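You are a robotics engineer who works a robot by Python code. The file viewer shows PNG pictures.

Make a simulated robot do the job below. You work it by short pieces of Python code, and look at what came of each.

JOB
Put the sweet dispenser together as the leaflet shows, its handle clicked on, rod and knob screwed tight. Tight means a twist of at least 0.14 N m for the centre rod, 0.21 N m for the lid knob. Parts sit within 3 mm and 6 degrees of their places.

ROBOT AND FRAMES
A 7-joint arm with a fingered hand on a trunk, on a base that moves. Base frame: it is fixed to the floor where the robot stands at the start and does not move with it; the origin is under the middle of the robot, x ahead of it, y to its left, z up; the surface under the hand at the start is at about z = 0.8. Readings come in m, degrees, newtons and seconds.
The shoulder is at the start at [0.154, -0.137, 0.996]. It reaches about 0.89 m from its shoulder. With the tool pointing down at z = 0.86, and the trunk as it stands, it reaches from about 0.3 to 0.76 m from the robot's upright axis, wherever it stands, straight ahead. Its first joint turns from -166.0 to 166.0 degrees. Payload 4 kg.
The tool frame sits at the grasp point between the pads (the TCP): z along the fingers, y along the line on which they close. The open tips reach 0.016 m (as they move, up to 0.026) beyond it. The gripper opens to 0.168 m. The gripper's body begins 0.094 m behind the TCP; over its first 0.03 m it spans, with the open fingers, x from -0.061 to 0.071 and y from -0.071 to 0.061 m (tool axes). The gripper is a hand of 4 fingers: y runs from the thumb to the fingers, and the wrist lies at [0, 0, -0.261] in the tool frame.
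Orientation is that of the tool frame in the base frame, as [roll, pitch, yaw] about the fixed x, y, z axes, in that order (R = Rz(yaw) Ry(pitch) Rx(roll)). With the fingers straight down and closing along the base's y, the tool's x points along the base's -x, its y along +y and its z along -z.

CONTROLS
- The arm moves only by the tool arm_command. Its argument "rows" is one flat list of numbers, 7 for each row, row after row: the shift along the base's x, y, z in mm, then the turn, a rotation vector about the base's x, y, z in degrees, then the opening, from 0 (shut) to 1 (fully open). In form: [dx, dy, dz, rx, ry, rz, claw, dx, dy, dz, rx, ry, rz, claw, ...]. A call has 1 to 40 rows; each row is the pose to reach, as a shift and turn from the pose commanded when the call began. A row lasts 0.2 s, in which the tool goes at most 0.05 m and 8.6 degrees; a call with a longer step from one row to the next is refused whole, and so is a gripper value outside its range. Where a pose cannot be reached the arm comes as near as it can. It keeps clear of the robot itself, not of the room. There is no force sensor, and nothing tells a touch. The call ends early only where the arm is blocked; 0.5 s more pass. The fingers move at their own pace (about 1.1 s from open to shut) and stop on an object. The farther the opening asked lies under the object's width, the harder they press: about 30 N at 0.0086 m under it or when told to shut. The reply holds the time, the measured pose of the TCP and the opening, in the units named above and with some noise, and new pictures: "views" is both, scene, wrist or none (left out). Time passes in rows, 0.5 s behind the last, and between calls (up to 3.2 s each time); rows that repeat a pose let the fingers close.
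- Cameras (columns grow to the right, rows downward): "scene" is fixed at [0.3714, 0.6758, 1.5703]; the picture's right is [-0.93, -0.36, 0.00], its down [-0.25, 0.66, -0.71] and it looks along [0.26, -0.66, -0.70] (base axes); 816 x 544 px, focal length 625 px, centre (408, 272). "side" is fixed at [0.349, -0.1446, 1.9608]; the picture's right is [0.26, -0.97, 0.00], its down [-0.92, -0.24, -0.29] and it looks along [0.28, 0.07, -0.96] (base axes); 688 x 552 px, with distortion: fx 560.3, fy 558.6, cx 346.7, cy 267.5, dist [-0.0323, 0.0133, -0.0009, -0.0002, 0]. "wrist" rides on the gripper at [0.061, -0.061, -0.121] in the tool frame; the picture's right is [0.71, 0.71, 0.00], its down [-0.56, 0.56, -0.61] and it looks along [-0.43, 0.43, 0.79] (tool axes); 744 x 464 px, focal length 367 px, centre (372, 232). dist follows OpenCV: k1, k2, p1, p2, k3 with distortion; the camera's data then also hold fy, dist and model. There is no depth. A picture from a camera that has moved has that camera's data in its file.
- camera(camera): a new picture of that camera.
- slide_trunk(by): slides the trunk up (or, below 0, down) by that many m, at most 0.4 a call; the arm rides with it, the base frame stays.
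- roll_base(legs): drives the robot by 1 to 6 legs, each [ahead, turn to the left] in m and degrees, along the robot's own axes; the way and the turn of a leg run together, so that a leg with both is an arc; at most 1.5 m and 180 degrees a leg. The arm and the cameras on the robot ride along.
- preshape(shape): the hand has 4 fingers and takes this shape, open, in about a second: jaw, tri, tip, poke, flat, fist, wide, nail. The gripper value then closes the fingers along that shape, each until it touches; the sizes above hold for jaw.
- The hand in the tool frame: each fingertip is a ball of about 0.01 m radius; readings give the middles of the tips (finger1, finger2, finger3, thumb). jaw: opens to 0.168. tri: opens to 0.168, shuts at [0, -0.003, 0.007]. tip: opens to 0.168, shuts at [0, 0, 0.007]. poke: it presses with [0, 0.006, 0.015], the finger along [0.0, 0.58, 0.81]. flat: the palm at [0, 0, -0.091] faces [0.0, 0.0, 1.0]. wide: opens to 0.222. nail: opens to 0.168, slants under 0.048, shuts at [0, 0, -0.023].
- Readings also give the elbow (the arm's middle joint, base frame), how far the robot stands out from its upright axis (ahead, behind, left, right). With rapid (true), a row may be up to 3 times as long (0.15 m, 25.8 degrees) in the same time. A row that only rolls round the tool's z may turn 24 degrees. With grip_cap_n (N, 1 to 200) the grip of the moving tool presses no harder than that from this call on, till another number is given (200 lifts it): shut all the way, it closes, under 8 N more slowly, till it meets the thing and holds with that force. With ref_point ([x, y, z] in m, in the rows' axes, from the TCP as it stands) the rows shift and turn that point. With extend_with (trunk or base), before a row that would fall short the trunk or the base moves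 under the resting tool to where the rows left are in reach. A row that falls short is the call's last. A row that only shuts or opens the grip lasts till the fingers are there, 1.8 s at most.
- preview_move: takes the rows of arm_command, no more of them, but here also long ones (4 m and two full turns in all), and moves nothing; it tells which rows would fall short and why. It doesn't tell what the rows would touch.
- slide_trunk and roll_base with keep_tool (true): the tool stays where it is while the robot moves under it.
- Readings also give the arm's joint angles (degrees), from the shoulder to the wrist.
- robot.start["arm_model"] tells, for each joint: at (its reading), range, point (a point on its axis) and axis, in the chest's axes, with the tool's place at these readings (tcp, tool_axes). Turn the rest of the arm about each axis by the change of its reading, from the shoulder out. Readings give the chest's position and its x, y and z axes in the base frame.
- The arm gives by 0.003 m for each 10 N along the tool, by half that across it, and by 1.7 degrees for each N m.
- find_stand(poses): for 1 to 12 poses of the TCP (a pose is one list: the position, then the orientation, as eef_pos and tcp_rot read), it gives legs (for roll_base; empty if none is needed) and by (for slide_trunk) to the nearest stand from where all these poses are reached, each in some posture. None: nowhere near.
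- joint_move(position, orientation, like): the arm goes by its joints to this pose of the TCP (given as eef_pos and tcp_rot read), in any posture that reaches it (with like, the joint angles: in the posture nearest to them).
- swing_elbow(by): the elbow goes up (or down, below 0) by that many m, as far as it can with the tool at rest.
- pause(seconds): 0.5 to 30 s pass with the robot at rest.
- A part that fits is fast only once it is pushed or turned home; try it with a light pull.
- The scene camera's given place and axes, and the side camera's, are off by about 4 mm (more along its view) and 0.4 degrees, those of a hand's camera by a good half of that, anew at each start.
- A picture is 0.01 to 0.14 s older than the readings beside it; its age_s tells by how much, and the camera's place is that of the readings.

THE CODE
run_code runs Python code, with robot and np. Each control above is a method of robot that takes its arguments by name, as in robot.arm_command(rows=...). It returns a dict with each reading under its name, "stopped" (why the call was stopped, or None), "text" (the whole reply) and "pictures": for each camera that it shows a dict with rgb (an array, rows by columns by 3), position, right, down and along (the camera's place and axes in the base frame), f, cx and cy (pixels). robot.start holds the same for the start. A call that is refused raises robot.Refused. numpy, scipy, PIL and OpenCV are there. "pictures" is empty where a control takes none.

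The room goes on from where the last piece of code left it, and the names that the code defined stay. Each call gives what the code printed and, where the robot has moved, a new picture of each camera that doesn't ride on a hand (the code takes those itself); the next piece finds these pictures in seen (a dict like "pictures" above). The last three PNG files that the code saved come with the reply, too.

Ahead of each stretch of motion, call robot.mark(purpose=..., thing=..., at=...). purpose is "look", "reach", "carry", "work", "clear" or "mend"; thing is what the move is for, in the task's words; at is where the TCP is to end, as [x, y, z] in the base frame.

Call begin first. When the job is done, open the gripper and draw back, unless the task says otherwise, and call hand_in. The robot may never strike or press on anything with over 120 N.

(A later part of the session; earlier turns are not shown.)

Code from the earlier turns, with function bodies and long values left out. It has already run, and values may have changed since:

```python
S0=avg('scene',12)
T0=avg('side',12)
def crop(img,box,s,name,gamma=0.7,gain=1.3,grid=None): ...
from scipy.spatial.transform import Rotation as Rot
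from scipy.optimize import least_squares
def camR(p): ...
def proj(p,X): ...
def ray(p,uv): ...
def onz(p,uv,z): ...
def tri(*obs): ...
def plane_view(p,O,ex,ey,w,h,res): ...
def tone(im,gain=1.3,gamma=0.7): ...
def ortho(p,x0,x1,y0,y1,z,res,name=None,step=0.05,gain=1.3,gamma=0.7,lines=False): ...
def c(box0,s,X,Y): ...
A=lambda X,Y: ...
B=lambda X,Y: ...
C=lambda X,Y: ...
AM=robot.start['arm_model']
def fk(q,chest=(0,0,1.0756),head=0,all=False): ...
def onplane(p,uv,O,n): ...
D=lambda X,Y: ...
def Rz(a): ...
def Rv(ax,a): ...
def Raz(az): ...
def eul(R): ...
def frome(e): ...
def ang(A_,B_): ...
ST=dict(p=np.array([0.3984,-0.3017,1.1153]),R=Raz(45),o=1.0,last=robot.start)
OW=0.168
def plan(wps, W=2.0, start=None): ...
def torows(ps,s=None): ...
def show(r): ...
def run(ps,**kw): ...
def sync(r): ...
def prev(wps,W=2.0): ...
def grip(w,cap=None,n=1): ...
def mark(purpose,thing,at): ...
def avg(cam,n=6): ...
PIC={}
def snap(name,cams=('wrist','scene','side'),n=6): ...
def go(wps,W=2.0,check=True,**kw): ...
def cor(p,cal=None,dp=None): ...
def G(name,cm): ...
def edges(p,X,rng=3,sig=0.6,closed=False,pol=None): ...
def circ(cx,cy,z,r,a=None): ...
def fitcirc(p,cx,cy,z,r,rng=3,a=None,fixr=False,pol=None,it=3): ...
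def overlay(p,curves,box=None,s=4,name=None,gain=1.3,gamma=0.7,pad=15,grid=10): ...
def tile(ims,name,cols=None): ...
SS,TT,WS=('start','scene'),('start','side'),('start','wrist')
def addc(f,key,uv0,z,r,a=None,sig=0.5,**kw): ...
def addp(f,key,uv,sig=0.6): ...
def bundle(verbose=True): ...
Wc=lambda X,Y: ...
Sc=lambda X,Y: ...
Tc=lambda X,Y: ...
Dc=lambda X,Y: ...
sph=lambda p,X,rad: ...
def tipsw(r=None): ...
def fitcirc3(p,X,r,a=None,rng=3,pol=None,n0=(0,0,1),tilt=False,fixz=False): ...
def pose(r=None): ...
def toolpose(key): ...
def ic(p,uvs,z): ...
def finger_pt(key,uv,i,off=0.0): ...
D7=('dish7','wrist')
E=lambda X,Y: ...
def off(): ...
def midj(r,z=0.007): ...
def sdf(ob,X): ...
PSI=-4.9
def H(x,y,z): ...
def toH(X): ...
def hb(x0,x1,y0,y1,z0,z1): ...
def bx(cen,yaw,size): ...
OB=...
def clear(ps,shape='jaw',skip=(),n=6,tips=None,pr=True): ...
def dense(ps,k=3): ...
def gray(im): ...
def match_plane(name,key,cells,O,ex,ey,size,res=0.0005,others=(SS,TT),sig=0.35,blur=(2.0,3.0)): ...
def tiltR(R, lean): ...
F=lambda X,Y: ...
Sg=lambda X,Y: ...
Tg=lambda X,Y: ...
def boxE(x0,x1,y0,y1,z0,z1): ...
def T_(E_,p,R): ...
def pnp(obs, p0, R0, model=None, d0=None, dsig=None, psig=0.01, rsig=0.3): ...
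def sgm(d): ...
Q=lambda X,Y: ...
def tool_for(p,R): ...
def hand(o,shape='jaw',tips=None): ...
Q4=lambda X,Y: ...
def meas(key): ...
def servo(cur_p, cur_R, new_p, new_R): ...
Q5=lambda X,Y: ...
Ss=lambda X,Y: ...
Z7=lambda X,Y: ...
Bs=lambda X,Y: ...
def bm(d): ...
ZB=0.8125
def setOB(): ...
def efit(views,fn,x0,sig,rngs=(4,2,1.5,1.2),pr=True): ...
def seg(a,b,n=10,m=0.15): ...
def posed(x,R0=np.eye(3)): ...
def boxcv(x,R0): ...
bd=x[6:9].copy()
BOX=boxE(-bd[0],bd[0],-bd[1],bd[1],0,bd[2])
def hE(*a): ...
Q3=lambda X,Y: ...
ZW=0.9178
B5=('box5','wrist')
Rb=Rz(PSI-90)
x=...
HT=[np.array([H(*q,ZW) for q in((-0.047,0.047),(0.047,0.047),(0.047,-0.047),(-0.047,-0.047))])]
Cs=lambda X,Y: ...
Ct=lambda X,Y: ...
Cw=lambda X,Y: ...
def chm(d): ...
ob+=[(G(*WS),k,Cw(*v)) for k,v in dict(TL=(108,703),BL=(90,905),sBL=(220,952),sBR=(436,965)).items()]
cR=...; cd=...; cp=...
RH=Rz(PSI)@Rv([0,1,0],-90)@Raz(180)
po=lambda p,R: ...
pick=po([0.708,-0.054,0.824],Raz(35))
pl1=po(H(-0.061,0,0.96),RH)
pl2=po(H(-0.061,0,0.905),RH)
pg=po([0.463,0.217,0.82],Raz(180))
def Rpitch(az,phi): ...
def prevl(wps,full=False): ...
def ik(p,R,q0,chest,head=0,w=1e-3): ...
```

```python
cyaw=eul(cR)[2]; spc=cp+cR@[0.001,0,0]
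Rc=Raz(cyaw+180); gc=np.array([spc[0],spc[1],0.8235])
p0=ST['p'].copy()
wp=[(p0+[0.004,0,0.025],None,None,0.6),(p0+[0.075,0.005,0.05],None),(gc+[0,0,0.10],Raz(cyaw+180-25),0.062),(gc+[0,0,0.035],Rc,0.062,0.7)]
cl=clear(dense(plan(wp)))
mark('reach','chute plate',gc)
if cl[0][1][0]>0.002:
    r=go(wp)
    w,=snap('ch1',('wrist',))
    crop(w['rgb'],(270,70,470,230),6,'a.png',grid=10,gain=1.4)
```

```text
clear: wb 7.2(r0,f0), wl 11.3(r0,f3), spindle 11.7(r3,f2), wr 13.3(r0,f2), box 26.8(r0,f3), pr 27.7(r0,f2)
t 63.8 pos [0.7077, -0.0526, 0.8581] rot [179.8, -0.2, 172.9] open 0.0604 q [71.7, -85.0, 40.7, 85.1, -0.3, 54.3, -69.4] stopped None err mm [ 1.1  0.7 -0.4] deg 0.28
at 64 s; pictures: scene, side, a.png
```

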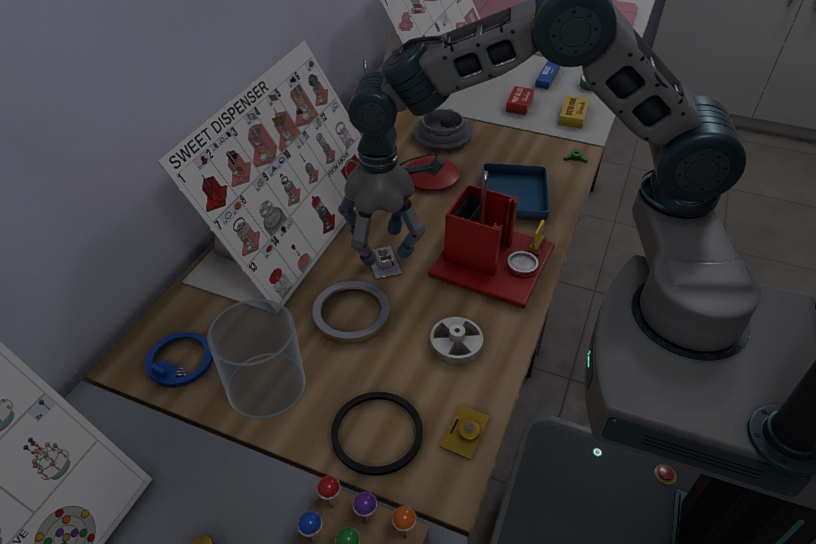

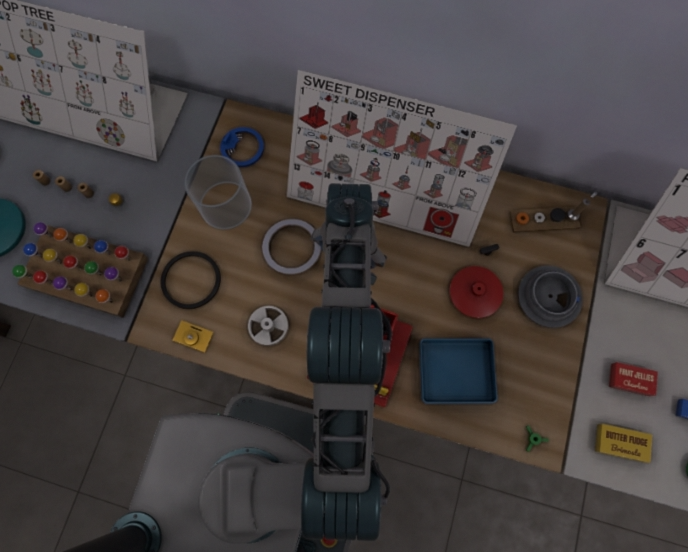

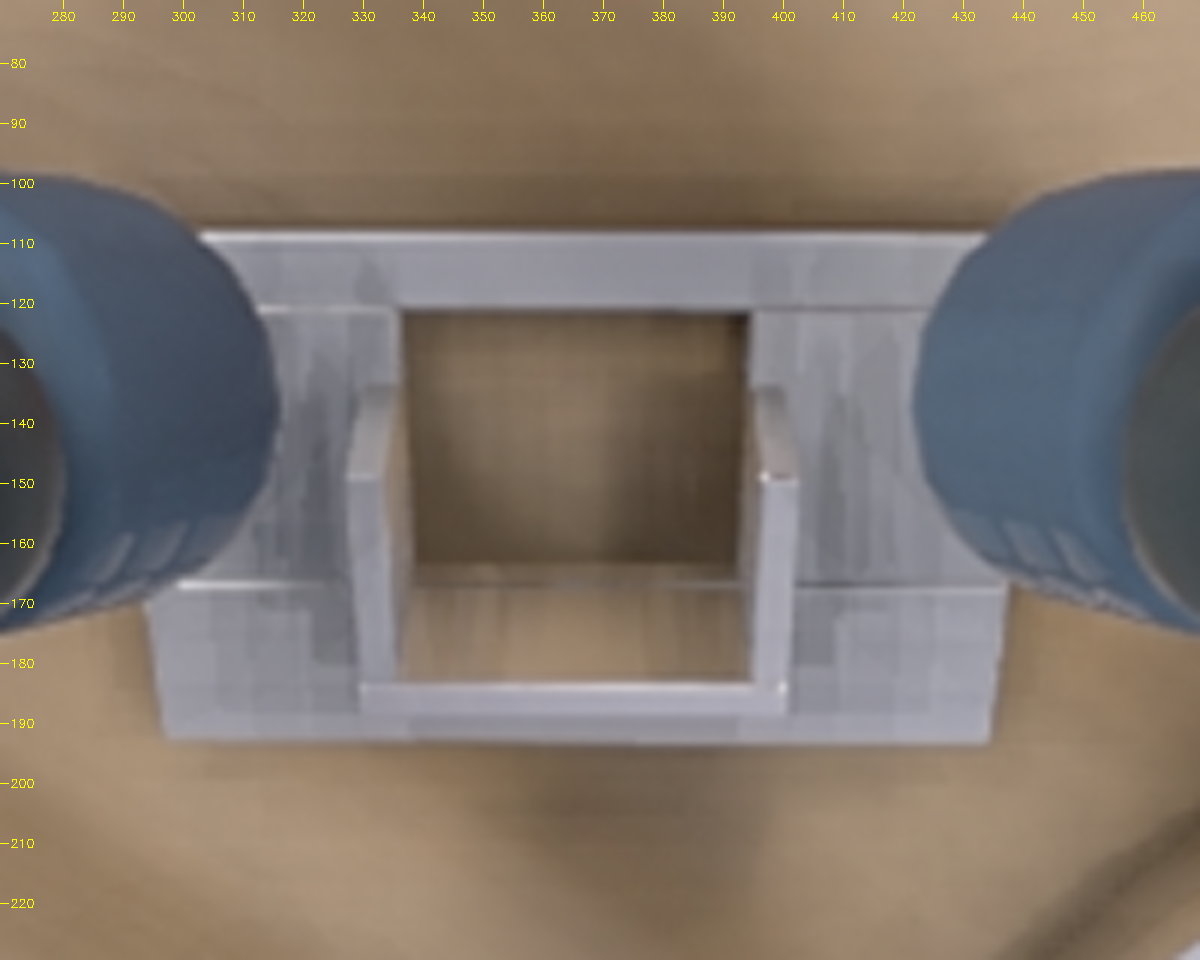

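```python
C1=('ch1','wrist'); Qc=lambda X,Y:c((270,70),6,X,Y)
_chm=chm
def chm2(d):
    m=_chm(d);a,b,t,sw,s0,s1,sh=d; m.update(rL=(s1,sw,t),rR=(s1,-sw,t)); return m
ob2=[(G(*C1),k,Qc(*v)) for k,v in dict(BL=(163,740),BR=(991,744),sBL=(359,713),sBR=(787,716),sTL=(347,477),sTR=(798,478),rL=(366,386),rR=(784,387)).items()]
ob=[(G(*(SS if o[0]['cam']=='scene' else TT if o[0]['cam']=='side' else WS)),o[1],o[2]) for o in ob]
cp,cR,cd=pnp(ob+ob2*3,cp,cR,chm2,cd,np.full(7,.005),rsig=0.02); print(cp,eul(cR))
def chcv(x,R0):
    p,R=posed(x,R0);a,b,t,sw,s0,s1,sh=x[6:13]
    d=dict(top=seg((a,.025,t),(a,-.025,t)),botL=seg((-a,b,t),(-a,.018,t),5),botR=seg((-a,-b,t),(-a,-.018,t),5),bot=seg((-a,.012,t),(-a,-.012,t),5),L=seg((-a,b,t),(-0.005,b,t),6),R=seg((-a,-b,t),(-0.005,-b,t),6),
      LL=seg((-a,b,t),(a,b,t)),RR=seg((-a,-b,t),(a,-b,t)),topA=seg((a,b,t),(a,-b,t)),botA=seg((-a,b,t),(-a,-b,t)),
      sL=seg((s0,sw,sh),(s1,sw,sh),6),sR=seg((s0,-sw,sh),(s1,-sw,sh),6),sB=seg((s0,sw,sh),(s0,-sw,sh),8,.25),sBi=seg((s0+.003,sw,sh),(s0+.003,-sw,sh),8,.25))
    return {k:p+v@R.T for k,v in d.items()}
def CHE(d):
    a,b,t,sw,s0,s1,sh=d; return boxE(-a,a,-b,b,0,t)+boxE(s0,s1,-sw,sw,t,sh)
x=efit([(G(*C1),['top','botL','botR','L','R','sL','sR','sB']),(G(*TT),['LL','RR','topA','botA']),(G(*SS),['LL','botA'])],lambda x:chcv(x,cR),[*cp,0,0,0,*cd],[.002,.002,.001,.003,.003,.02]+[.001]*7,rngs=(2,1.5,1.2))
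cp,cR=posed(x,cR); cd=x[6:13].copy(); print(cp,eul(cR),cd.round(4))
overlay(G(*C1),T_(CHE(cd),cp,cR),s=6,name='a.png')
cyaw=eul(cR)[2]; spc=cp+cR@[(cd[4]+cd[5])/2,0,0]; Pt,Rt=toolpose(C1); o=ST['p']-Pt; print(o)
gc=np.array([spc[0],spc[1],0.8238])+o*0.7
r=go([(gc,Raz(cyaw+180),0.056,0.35)])
r=grip(0,cap=6)
w,=snap('ch2',('wrist',)); crop(w['rgb'],(260,100,480,300),5,'b.png',grid=10,gain=1.4)
```

```text
pnp rms 0.35 d [ 0.0226  0.0372  0.0046  0.0169 -0.0094  0.011   0.0217]
[ 0.7071206  -0.05333579  0.79875405] [-1.42126638e-01  2.17447673e-01 -1.42151750e+02]
efit med px 0.12 [('top', 10, -0.0), ('botL', 5, -0.2), ('botR', 5, 0.0), ('L', 5, 0.0), ('R', 6, -0.1), ('sL', 6, 0.0), ('sR', 6, 0.0), ('sB', 8, 0.0), ('LL', 10, 0.1), ('RR', 10, 0.0), ('topA', 10, 0.5), ('botA', 10, 0.7), ('LL', 10, -0.4), ('botA', 10, 0.2)]
[ 0.70714495 -0.05329555  0.79826983] [-1.15750470e-01  2.04778150e-01 -1.42245424e+02] [ 0.0231  0.0372  0.004   0.017  -0.0096  0.011   0.0218]
[-8.66965704e-06 -1.35159422e-03  2.45648081e-03]
t 65.1 pos [0.7071, -0.0541, 0.8226] rot [179.9, -0.2, 172.8] open 0.056 q [71.6, -84.7, 44.3, 86.2, -0.3, 49.6, -69.5] stopped None err mm [ 0.5  0.6 -2.9] deg 0.23
t 66.7 pos [0.707, -0.0542, 0.8227] rot [179.8, -0.1, 172.8] open 0.0301 q [71.6, -84.8, 44.3, 86.3, -0.3, 49.5, -69.5] stopped None err mm [ 0.4  0.5 -2.8] deg 0.23
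tips [[0.0228, -0.0005, 0.0056], [0.0001, 0.0277, 0.0058], [-0.0282, 0.0005, 0.0069], [0.0005, -0.021, 0.0062]]
at 67 s; pictures: scene, side, a.png, b.png
```

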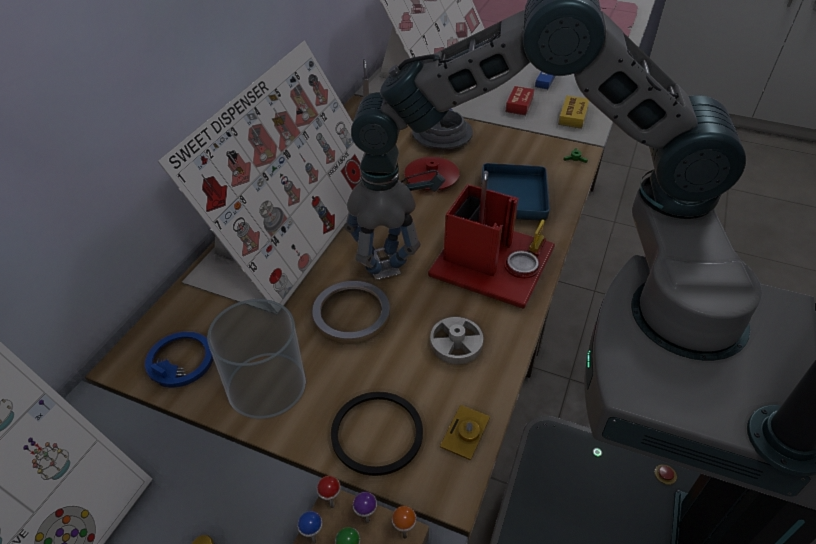

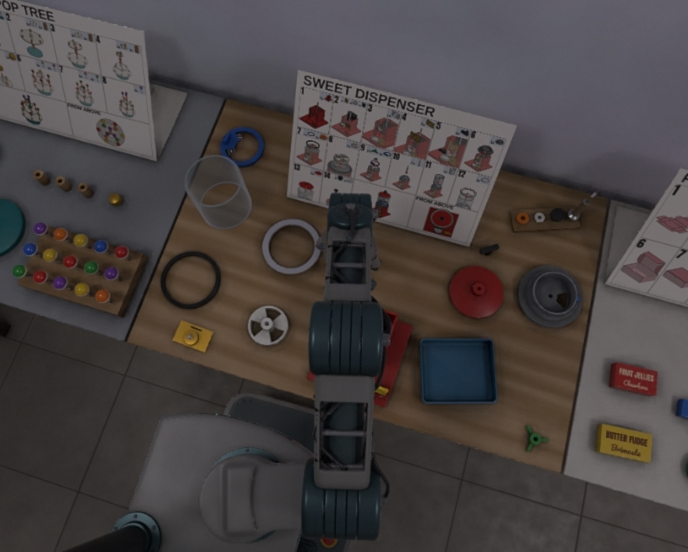

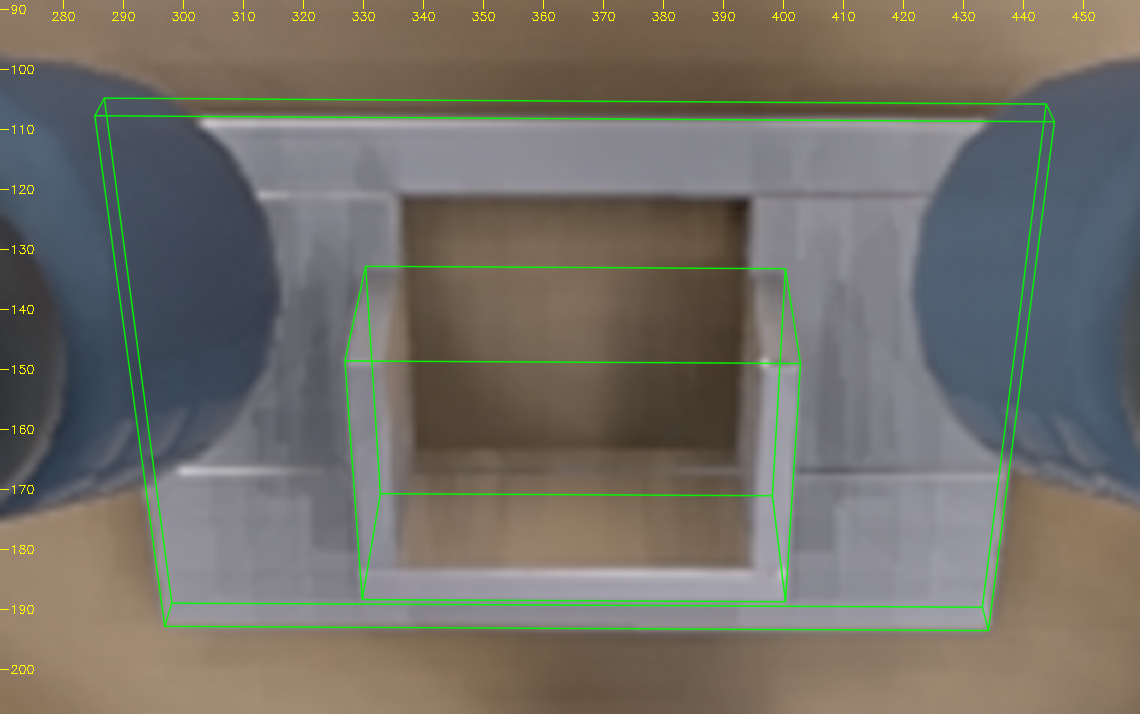

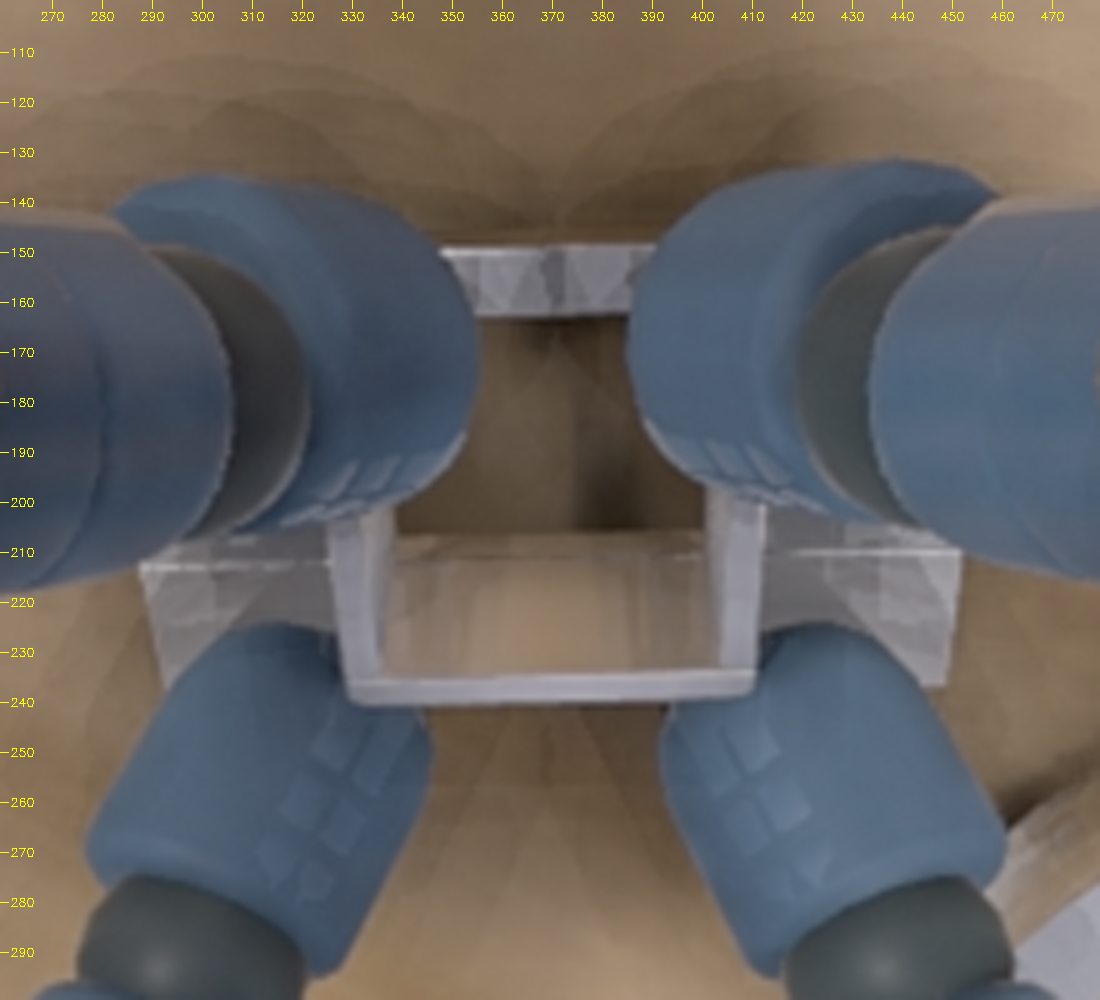

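```python
C2=('ch2','wrist')
def inhand(key,p,R): Pt,Rt=toolpose(key); return Rt.T@(p-Pt),Rt.T@R
def fromhand(key,HP,HR): Pt,Rt=toolpose(key); return Pt+Rt@HP,Rt@HR
def chcv2(x,R0):
    d=chcv(x,R0); p,R=posed(x,R0);a,b,t,sw,s0,s1,sh=x[6:13]
    e=dict(topc=seg((a,.008,t),(a,-.006,t),6,0),L2=seg((-a,b,t),(-0.009,b,t),6,.1),R2=seg((-a,-b,t),(-0.009,-b,t),6,.1),sL2=seg((s0,sw,sh),(0.004,sw,sh),6),sR2=seg((s0,-sw,sh),(0.004,-sw,sh),6),
      sB2=seg((s0,.013,sh),(s0,-.013,sh),8,0),seamL=seg((-0.0066,b,t),(-0.0066,.02,t),5),seamR=seg((-0.0066,-b,t),(-0.0066,-.02,t),5))
    d.update({k:p+v@R.T for k,v in e.items()}); return d
CHW=['topc','L2','R2','sL2','sR2','sB2']
def fitch(key,p,R,extra=(),sp=.003,sr=.06,rngs=(4,2,1.5,1.2)):
    x=efit([(G(*key),CHW)]+list(extra),lambda x:chcv2(x,R),[*p,0,0,0,*cd],[sp]*3+[sr]*3+[1e-5]*7,rngs=rngs); return posed(x,R)
cp2,cR2=fitch(C2,cp,cR); print(cp2,eul(cR2)); HP,HR=inhand(C2,cp2,cR2)
p0=ST['p'].copy()
mark('carry','chute plate',H(-0.061,0,0.91))
r=go([(p0+[0,0,0.04],None,None,0.5),([0.73,-0.06,1.045],Raz(-55))]); print(r['fingertips'])
w,=snap('ch3',('wrist',)); C3=('ch3','wrist')
cp3,cR3=fitch(C3,*fromhand(C3,HP,HR)); hp,hr=inhand(C3,cp3,cR3); print(HP,hp,ang(hr,HR))
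tile([overlay(G(*C2),T_(CHE(cd),cp2,cR2),s=3),overlay(G(*C3),T_(CHE(cd),cp3,cR3),s=3)],'a.png')
if np.linalg.norm(hp-HP)<0.004:
    HP,HR=hp,hr
    r=robot.roll_base(legs=[[-0.32,0]]); print(r['text']); sync(r)
```

```text
efit med px 0.1 [('topc', 3, -1.0), ('L2', 6, 0.0), ('R2', 6, -0.0), ('sL2', 6, 0.0), ('sR2', 6, -0.0), ('sB2', 8, 0.1)]
[ 0.70617365 -0.05312635  0.79972093] [ 6.17878697e-02 -4.00317640e-02 -1.40203193e+02]
t 70.4 pos [0.7293, -0.059, 1.0435] rot [180.0, 0.2, 80.1] open 0.0278 q [60.6, -72.3, 27.0, 68.9, 1.6, 84.1, 19.8] stopped None err mm [-0.7  1.  -1.5] deg 0.22
[[0.0228, -0.0005, 0.0056], [0.0, 0.0271, 0.006], [-0.0253, 0.001, 0.0061], [0.0003, -0.0173, 0.0048]]
efit med px 0.22 [('topc', 1, 0.0), ('L2', 3, -0.0), ('R2', 1, 0.1), ('sL2', 1, 0.0), ('sR2', 2, 0.0), ('sB2', 4, -0.0)]
[-0.0004739   0.00083573  0.02409673] [-0.00057434  0.00111096  0.02292666] 1.169269316368582
clock: 73.2
eef_pos: [0.414, -0.0614, 1.044]
tcp_rot: [-179.9, 0.2, 79.8]
opening: 0.0276
shape: jaw
fingertips: [[0.0228, -0.0005, 0.0056], [0.0, 0.0271, 0.006], [-0.0253, 0.001, 0.0061], [0.0002, -0.0187, 0.0065]]
joint angles: [60.7, -72.3, 27.0, 69.0, 1.5, 84.1, 19.9]
elbow: [0.1312, -0.1137, 1.2974]
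trunk travel left (down, up): [-0.565, 0.025]
robot x, y, heading: [-0.1608, 0.0003, -0.5]
stands out: [0.649, 0.255, 0.267, 0.267]
chest position: [-0.1586, -0.0002, 1.0812]
chest axes: [[1.0, -0.0045, -0.0001], [0.0045, 1.0, 0.0], [0.0001, 0.0, 1.0]]
at 73 s; pictures: scene, side, a.png
```

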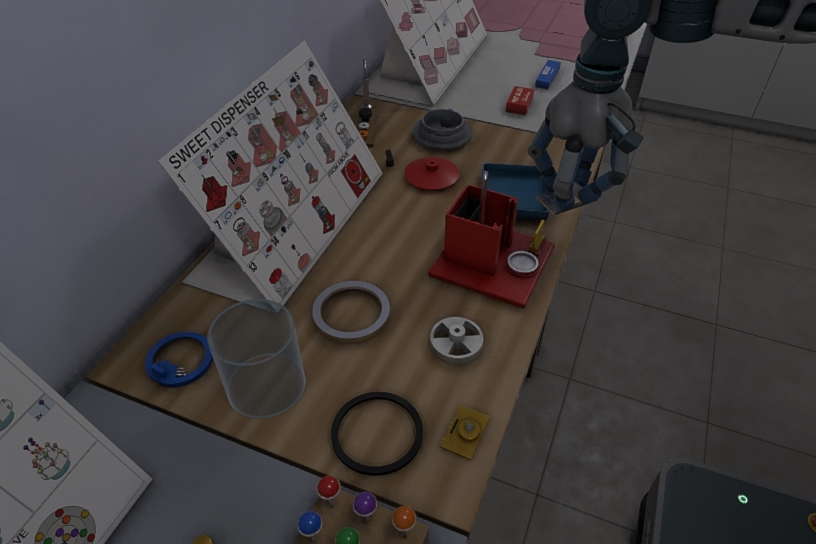

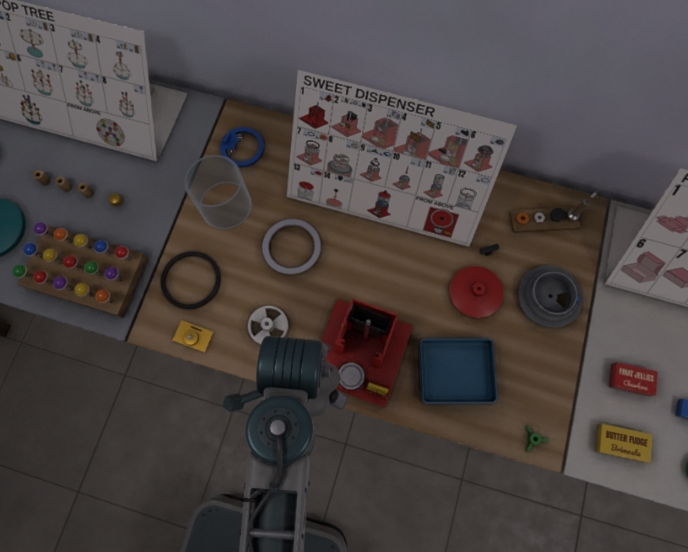

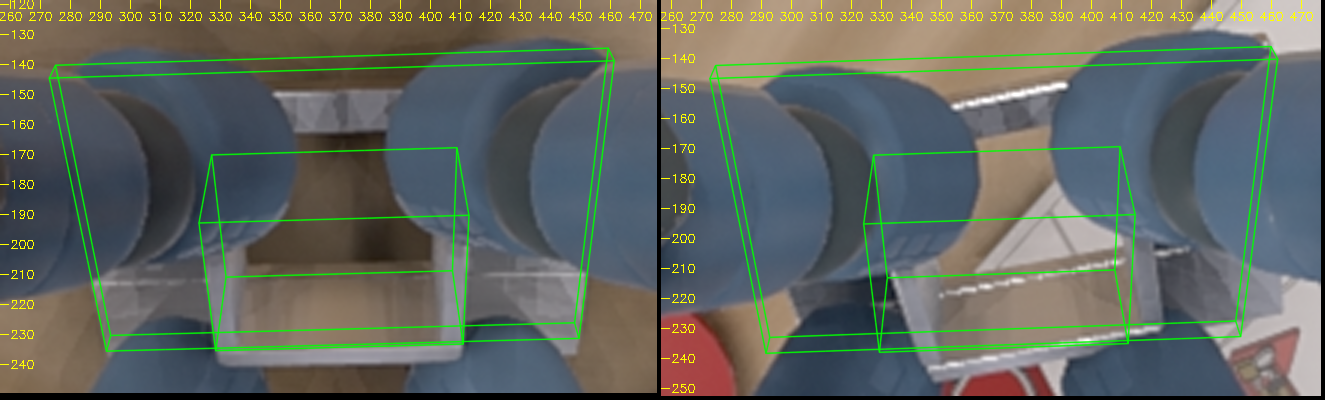

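```python
w,s=snap('ch4',('wrist','scene'))
tile([crop(PIC['ch3','wrist']['rgb'],(270,120,480,290),5,None,grid=10,gain=1.6),crop(w['rgb'],(270,120,480,290),5,None,grid=10,gain=1.6)],'a.png',1)
crop(s['rgb'],(515,155,615,235),10,'b.png',gain=2,grid=10)
```

```text
at 73 s; pictures: a.png, b.png
```

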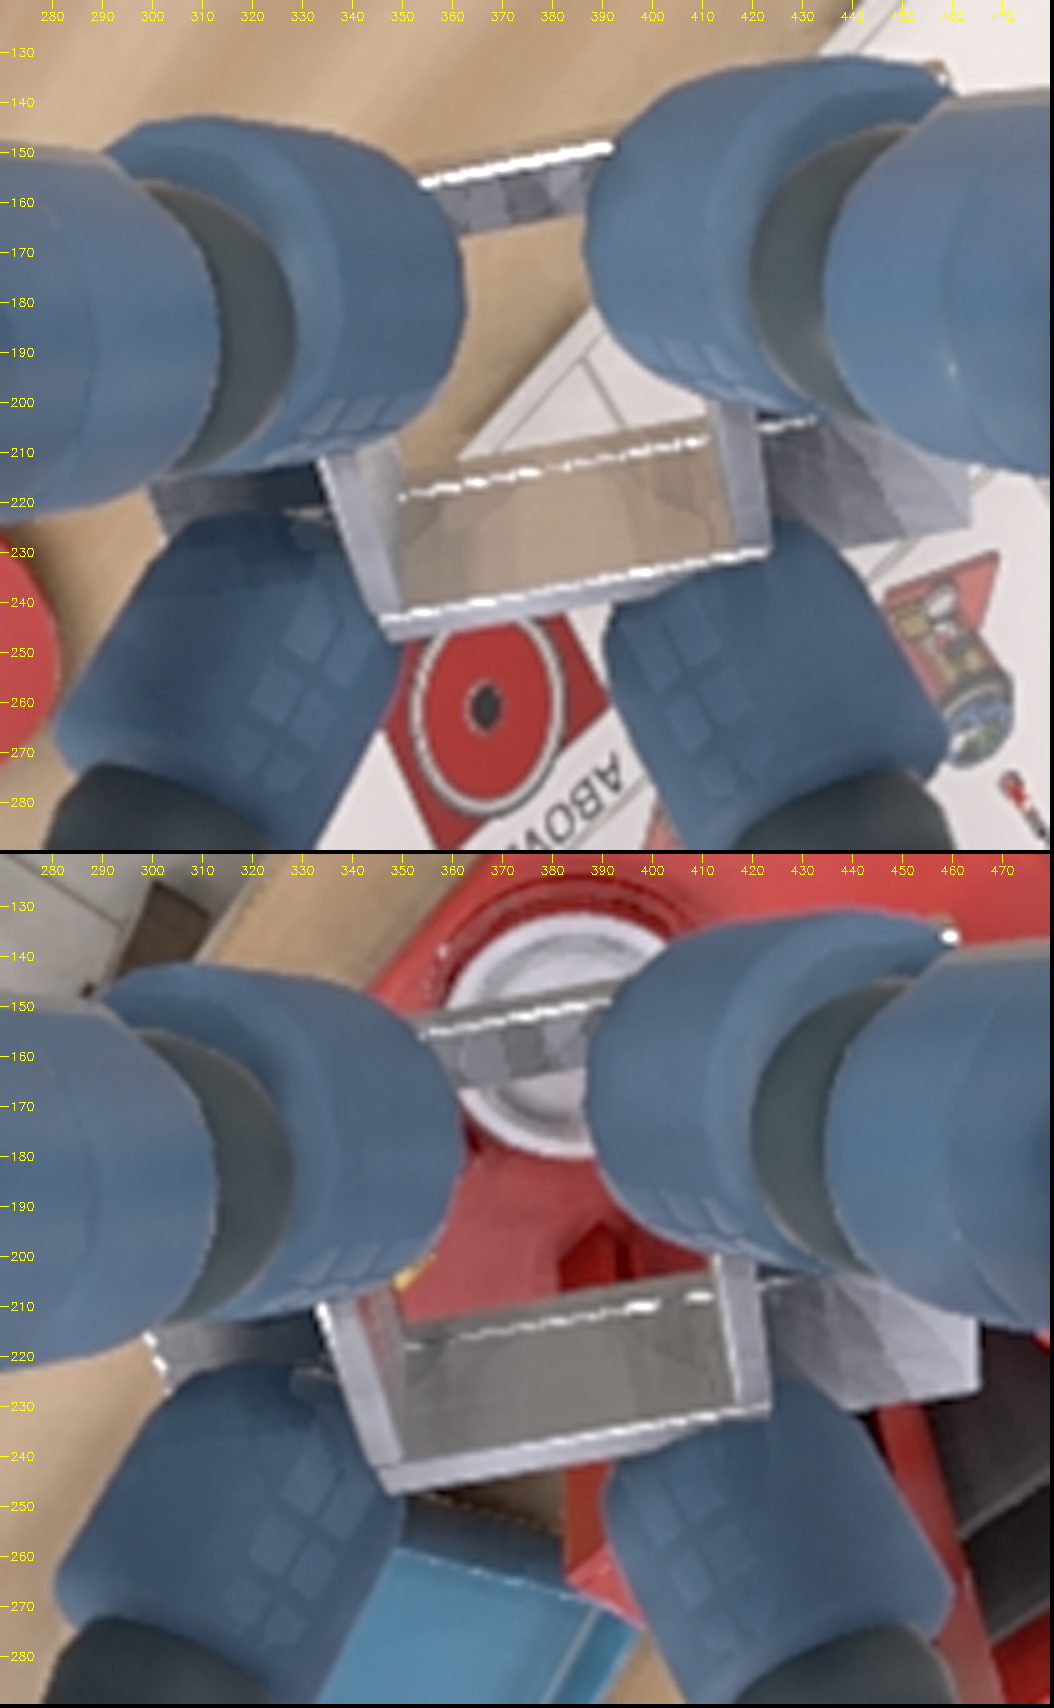

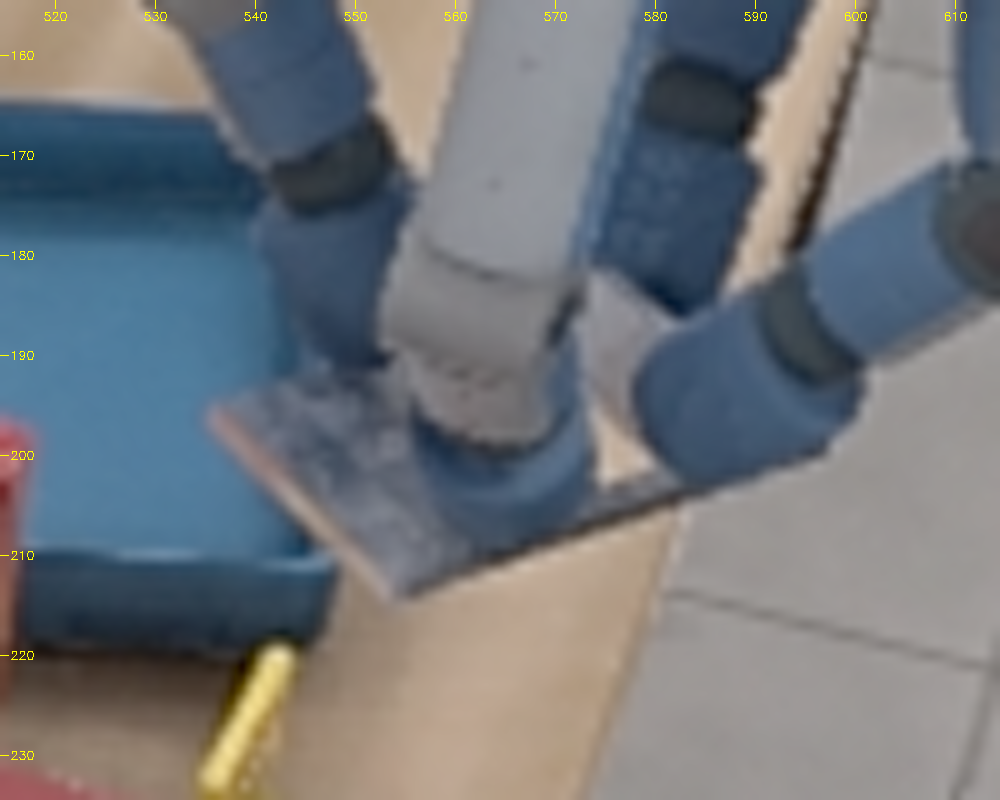

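```python
C4=('ch4','wrist'); Qa=lambda X,Y:c((270,120),5,X,Y-854); Qb=lambda X,Y:c((515,155),10,X,Y)
ob4=[(G(*C4),k,Qa(*v)) for k,v in dict(TR=(953,937),BR=(981,1390),sBL=(388,1497),sBR=(774,1428)).items()]+[(G('ch4','scene'),k,Qb(*v)) for k,v in dict(BR=(207,410),TR=(398,590)).items()]
p_,R_=fromhand(C4,HP,HR)
cp4,cR4,_=pnp(ob4,p_,R_,chm2,cd,np.full(7,1e-5),psig=0.005,rsig=0.3)
def chcv2(x,R0):
    d=chcv(x,R0); p,R=posed(x,R0);a,b,t,sw,s0,s1,sh=x[6:13]
    e=dict(topc=seg((a,.005,t),(a,-.008,t),6,0),topb=seg((a,.005,0),(a,-.008,0),6,0),L2=seg((-0.009,b,t),(-0.002,b,t),5,0),R2=seg((-a,-b,t),(-0.014,-b,t),6,.1),sL2=seg((s0,sw,sh),(0.008,sw,sh),6),sR2=seg((s0,-sw,sh),(0.004,-sw,sh),6),
      sB2=seg((s0,.014,sh),(s0,-.004,sh),8,0),botR2=seg((-a,-b+.001,t),(-a,-b+.011,t),5,0),Rb=seg((-a,-b,0),(a,-b,0)),topAb=seg((a,-b,0),(a,0.0,0)),botAb=seg((-a,-b,0),(-a,b,0)),Lb=seg((-a,b,0),(a,b,0)))
    d.update({k:p+v@R.T for k,v in e.items()}); return d
CHW=['topb','L2','R2','sL2','sR2','sB2','botR2']
cp4,cR4=fitch(C4,cp4,cR4,extra=[(G('ch4','scene'),['Rb','topAb'])],sp=.002,sr=.04,rngs=(2,1.5,1.2))
HP,HR=inhand(C4,cp4,cR4); print(HP,HR.round(3),eul(cR4))
tile([overlay(G(*C4),T_(CHE(cd),cp4,cR4),s=4,gain=1.6),overlay(G('ch4','scene'),T_(CHE(cd),cp4,cR4),s=7,gain=2)],'a.png')
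RPL=Rz(PSI)@Rv([0,1,0],-90)   # plate frame when fitted
GX=-0.040
def tool_for(p,R): Rt_=R@HR.T; return p-Rt_@HP,Rt_
for z in(0.955,0.92,0.91,0.90,0.89):
    t_,R_=tool_for(H(GX+0.002,0,z),RPL); print(z,t_.round(3),R_[:,2].round(2),end=' '); clear([(t_,R_,0)],tips=ST['last']['fingertips'],n=3); clear([(t_,R_,0.046/OW)],n=3)
```

```text
pnp rms 0.87 d [ 0.0231  0.0372  0.004   0.017  -0.0096  0.011   0.0217]
efit med px 0.28 [('topb', 6, -0.0), ('L2', 4, 0.5), ('R2', 6, -0.1), ('sL2', 6, -0.1), ('sR2', 6, 0.7), ('sB2', 8, 0.1), ('botR2', 5, -0.0), ('Rb', 10, -0.6), ('topAb', 10, 0.3)]
[-0.00106328  0.00771275  0.02553337] [[ 0.549 -0.836  0.016]
 [-0.836 -0.549  0.003]
 [ 0.006 -0.015 -1.   ]] [  1.01710368   0.50811546 136.61245706]
0.955 [ 0.492 -0.118  0.962] [ 1.   -0.1   0.01] clear: pr 19.3(r0,f1), pl 20.8(r0,f2), wl 23.9(r0,f2)
clear: pr 14.5(r0,f1), pl 16.8(r0,f2), wl 18.1(r0,f2)
0.92 [ 0.492 -0.118  0.927] [ 1.   -0.1   0.01] clear: pl 2.1(r0,f2), wl 10.1(r0,f2), sign 11.2(r0,f1)
clear: pl -1.2(r0,f2), wl 4.6(r0,f2), pr 9.8(r0,f1)
0.91 [ 0.492 -0.118  0.917] [ 1.   -0.1   0.01] clear: pl 2.1(r0,f2), sign 6.8(r0,f1), wl 10.1(r0,f2)
clear: pl -1.2(r0,f2), wl 4.6(r0,f2), sign 5.2(r0,f1)
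0.9 [ 0.492 -0.118  0.907] [ 1.   -0.1   0.01] clear: pl 2.1(r0,f2), sign 4.0(r0,f1), pr 9.9(r0,f0)
clear: pl -1.2(r0,f2), sign 2.5(r0,f1), pr 4.6(r0,f0)
0.89 [ 0.492 -0.118  0.897] [ 1.   -0.1   0.01] clear: pl 2.1(r0,f2), sign 3.9(r0,f1), pr 9.9(r0,f0)
clear: pl -1.2(r0,f2), sign 2.5(r0,f1), pr 2.7(r0,f0)
at 73 s; pictures: a.png
```

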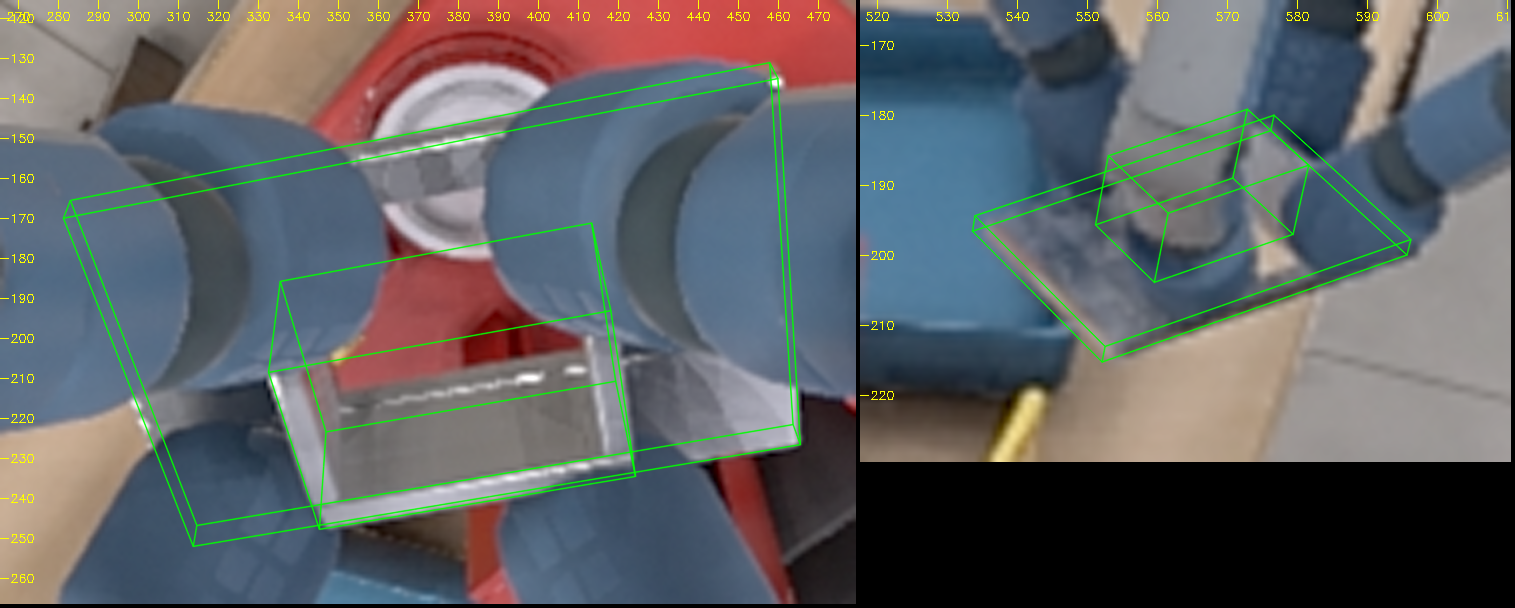

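```python
t_,R_=tool_for(H(GX+0.002,0,0.953),RPL)
wp=[(t_+[-0.03,0.003,0.035],R_),(t_,None,None,0.4)]
ps=plan(wp); print(len(ps)); clear(dense(ps),tips=ST['last']['fingertips'],n=3); print(prevl(wp+[(t_-[0,0,0.07],None)]))
print([np.round(q[1][:,2],2).tolist() for q in ps[::4]])
r=go(wp); print(r['fingertips'])
w,s,t=snap('ch5')
C5=('ch5','wrist'); p_,R5=fromhand(C5,HP,HR)
POST=sum([hE(-0.0465,-0.0428,*yy,0.87,ZW)+hE(-0.0373,-0.0339,*yy,0.87,ZW) for yy in((0.0327,0.047),(-0.047,-0.0327))],[])
overlay(G(*C5),T_(CHE(cd),p_,R5),box=(240,110,510,340),s=4,gain=1.6,name='a.png')
crop(w['rgb'],(240,110,510,340),5,'b.png',gain=1.7,grid=10)
tile([crop(s['rgb'],(485,160,555,240),9,None,gain=2,grid=10),crop(t['rgb'],(320,310,400,390),9,None,gain=1.8,grid=10)],'c.png')
```

```text
24
clear: pr 18.2(r71,f1), pl 19.1(r71,f2), wl 22.3(r71,f2)
(24, 'every row is in reach')
[[0.01, 0.02, -1.0], [0.23, 0.32, -0.92], [0.52, 0.48, -0.71], [0.8, 0.43, -0.42], [0.97, 0.2, -0.15], [1.0, -0.1, 0.0]]
t 78.5 pos [0.4915, -0.1186, 0.9617] rot [-89.6, -33.3, -96.0] open 0.028 q [57.3, -56.2, 49.4, 134.5, -46.0, -96.1, 100.7] stopped None err mm [-0.5 -0.5  1.8] deg 0.02
[[0.022, 0.0, 0.0064], [-0.0002, 0.0285, 0.0055], [-0.0234, -0.0004, 0.0054], [-0.0001, -0.0154, 0.0049]]
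at 79 s; pictures: scene, side, a.png, b.png, c.png
```

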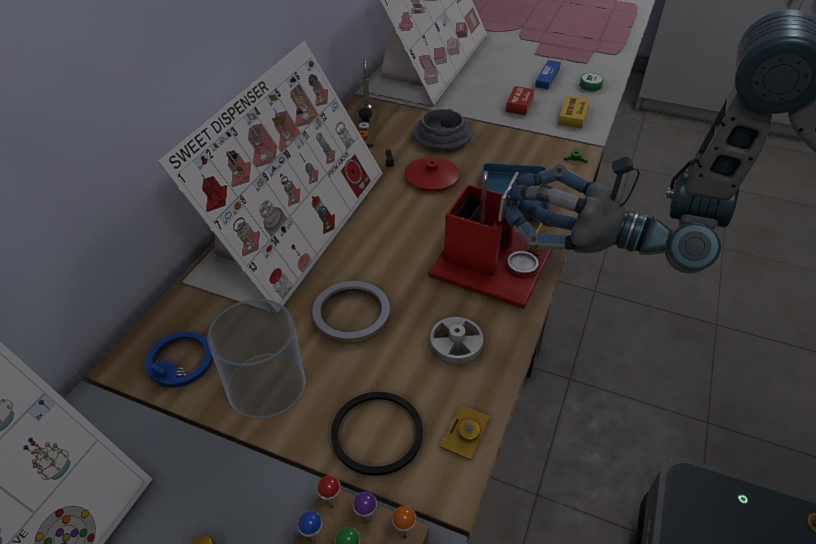

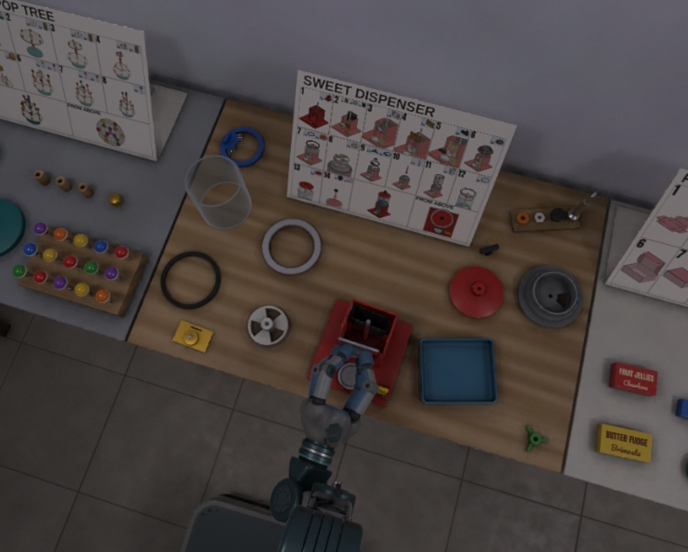

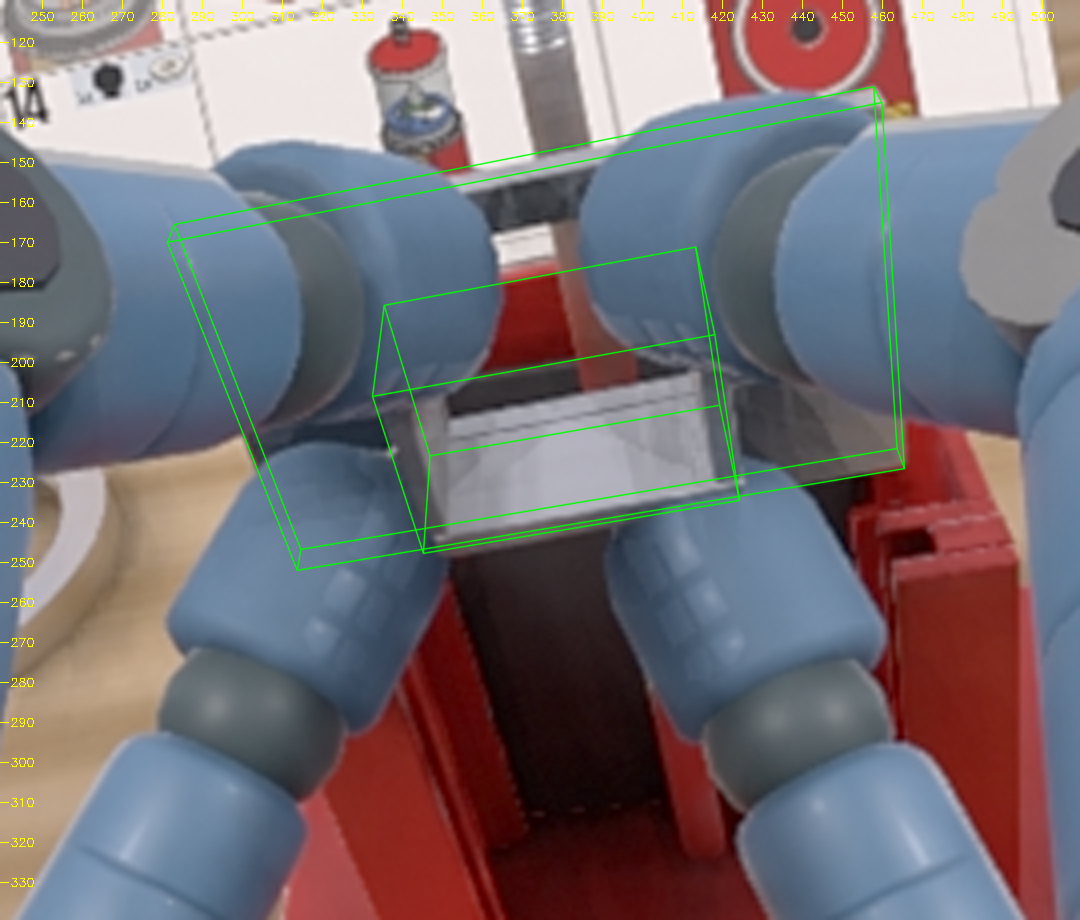

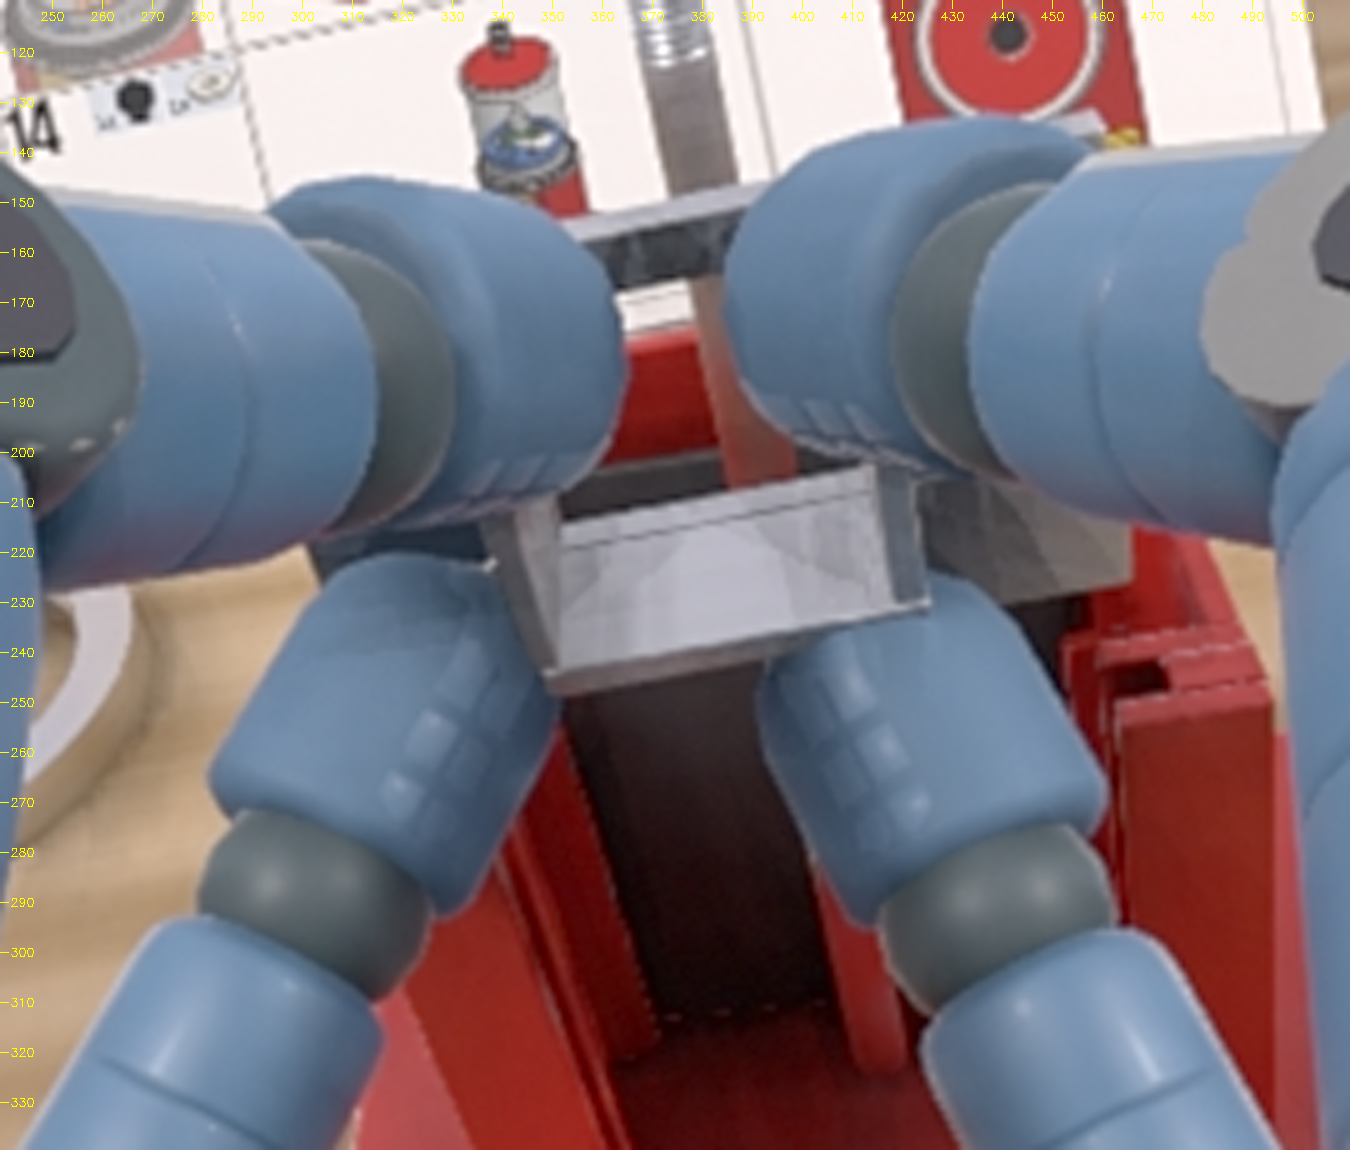

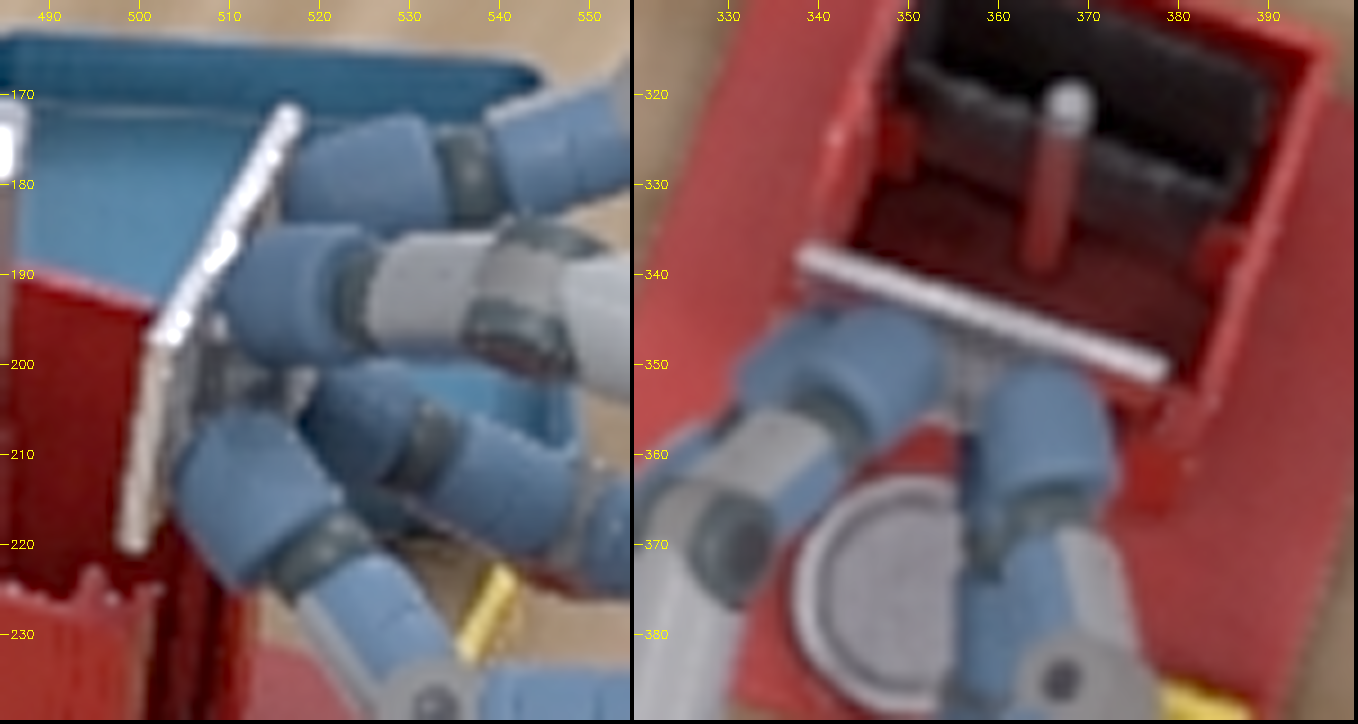

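```python
tile([crop(PIC[C5]['rgb'],(445,225,505,265),11,None,gain=1.8,grid=10),crop(PIC['box4','wrist']['rgb'],(215,240,275,280),11,None,gain=1.7,grid=10),
crop(PIC[D7]['rgb'],(220,200,280,245),11,None,gain=1.8,grid=10),crop(PIC[D7]['rgb'],(360,260,420,305),11,None,gain=1.8,grid=10)],'a.png',2)
```

```text
at 79 s; pictures: a.png
```

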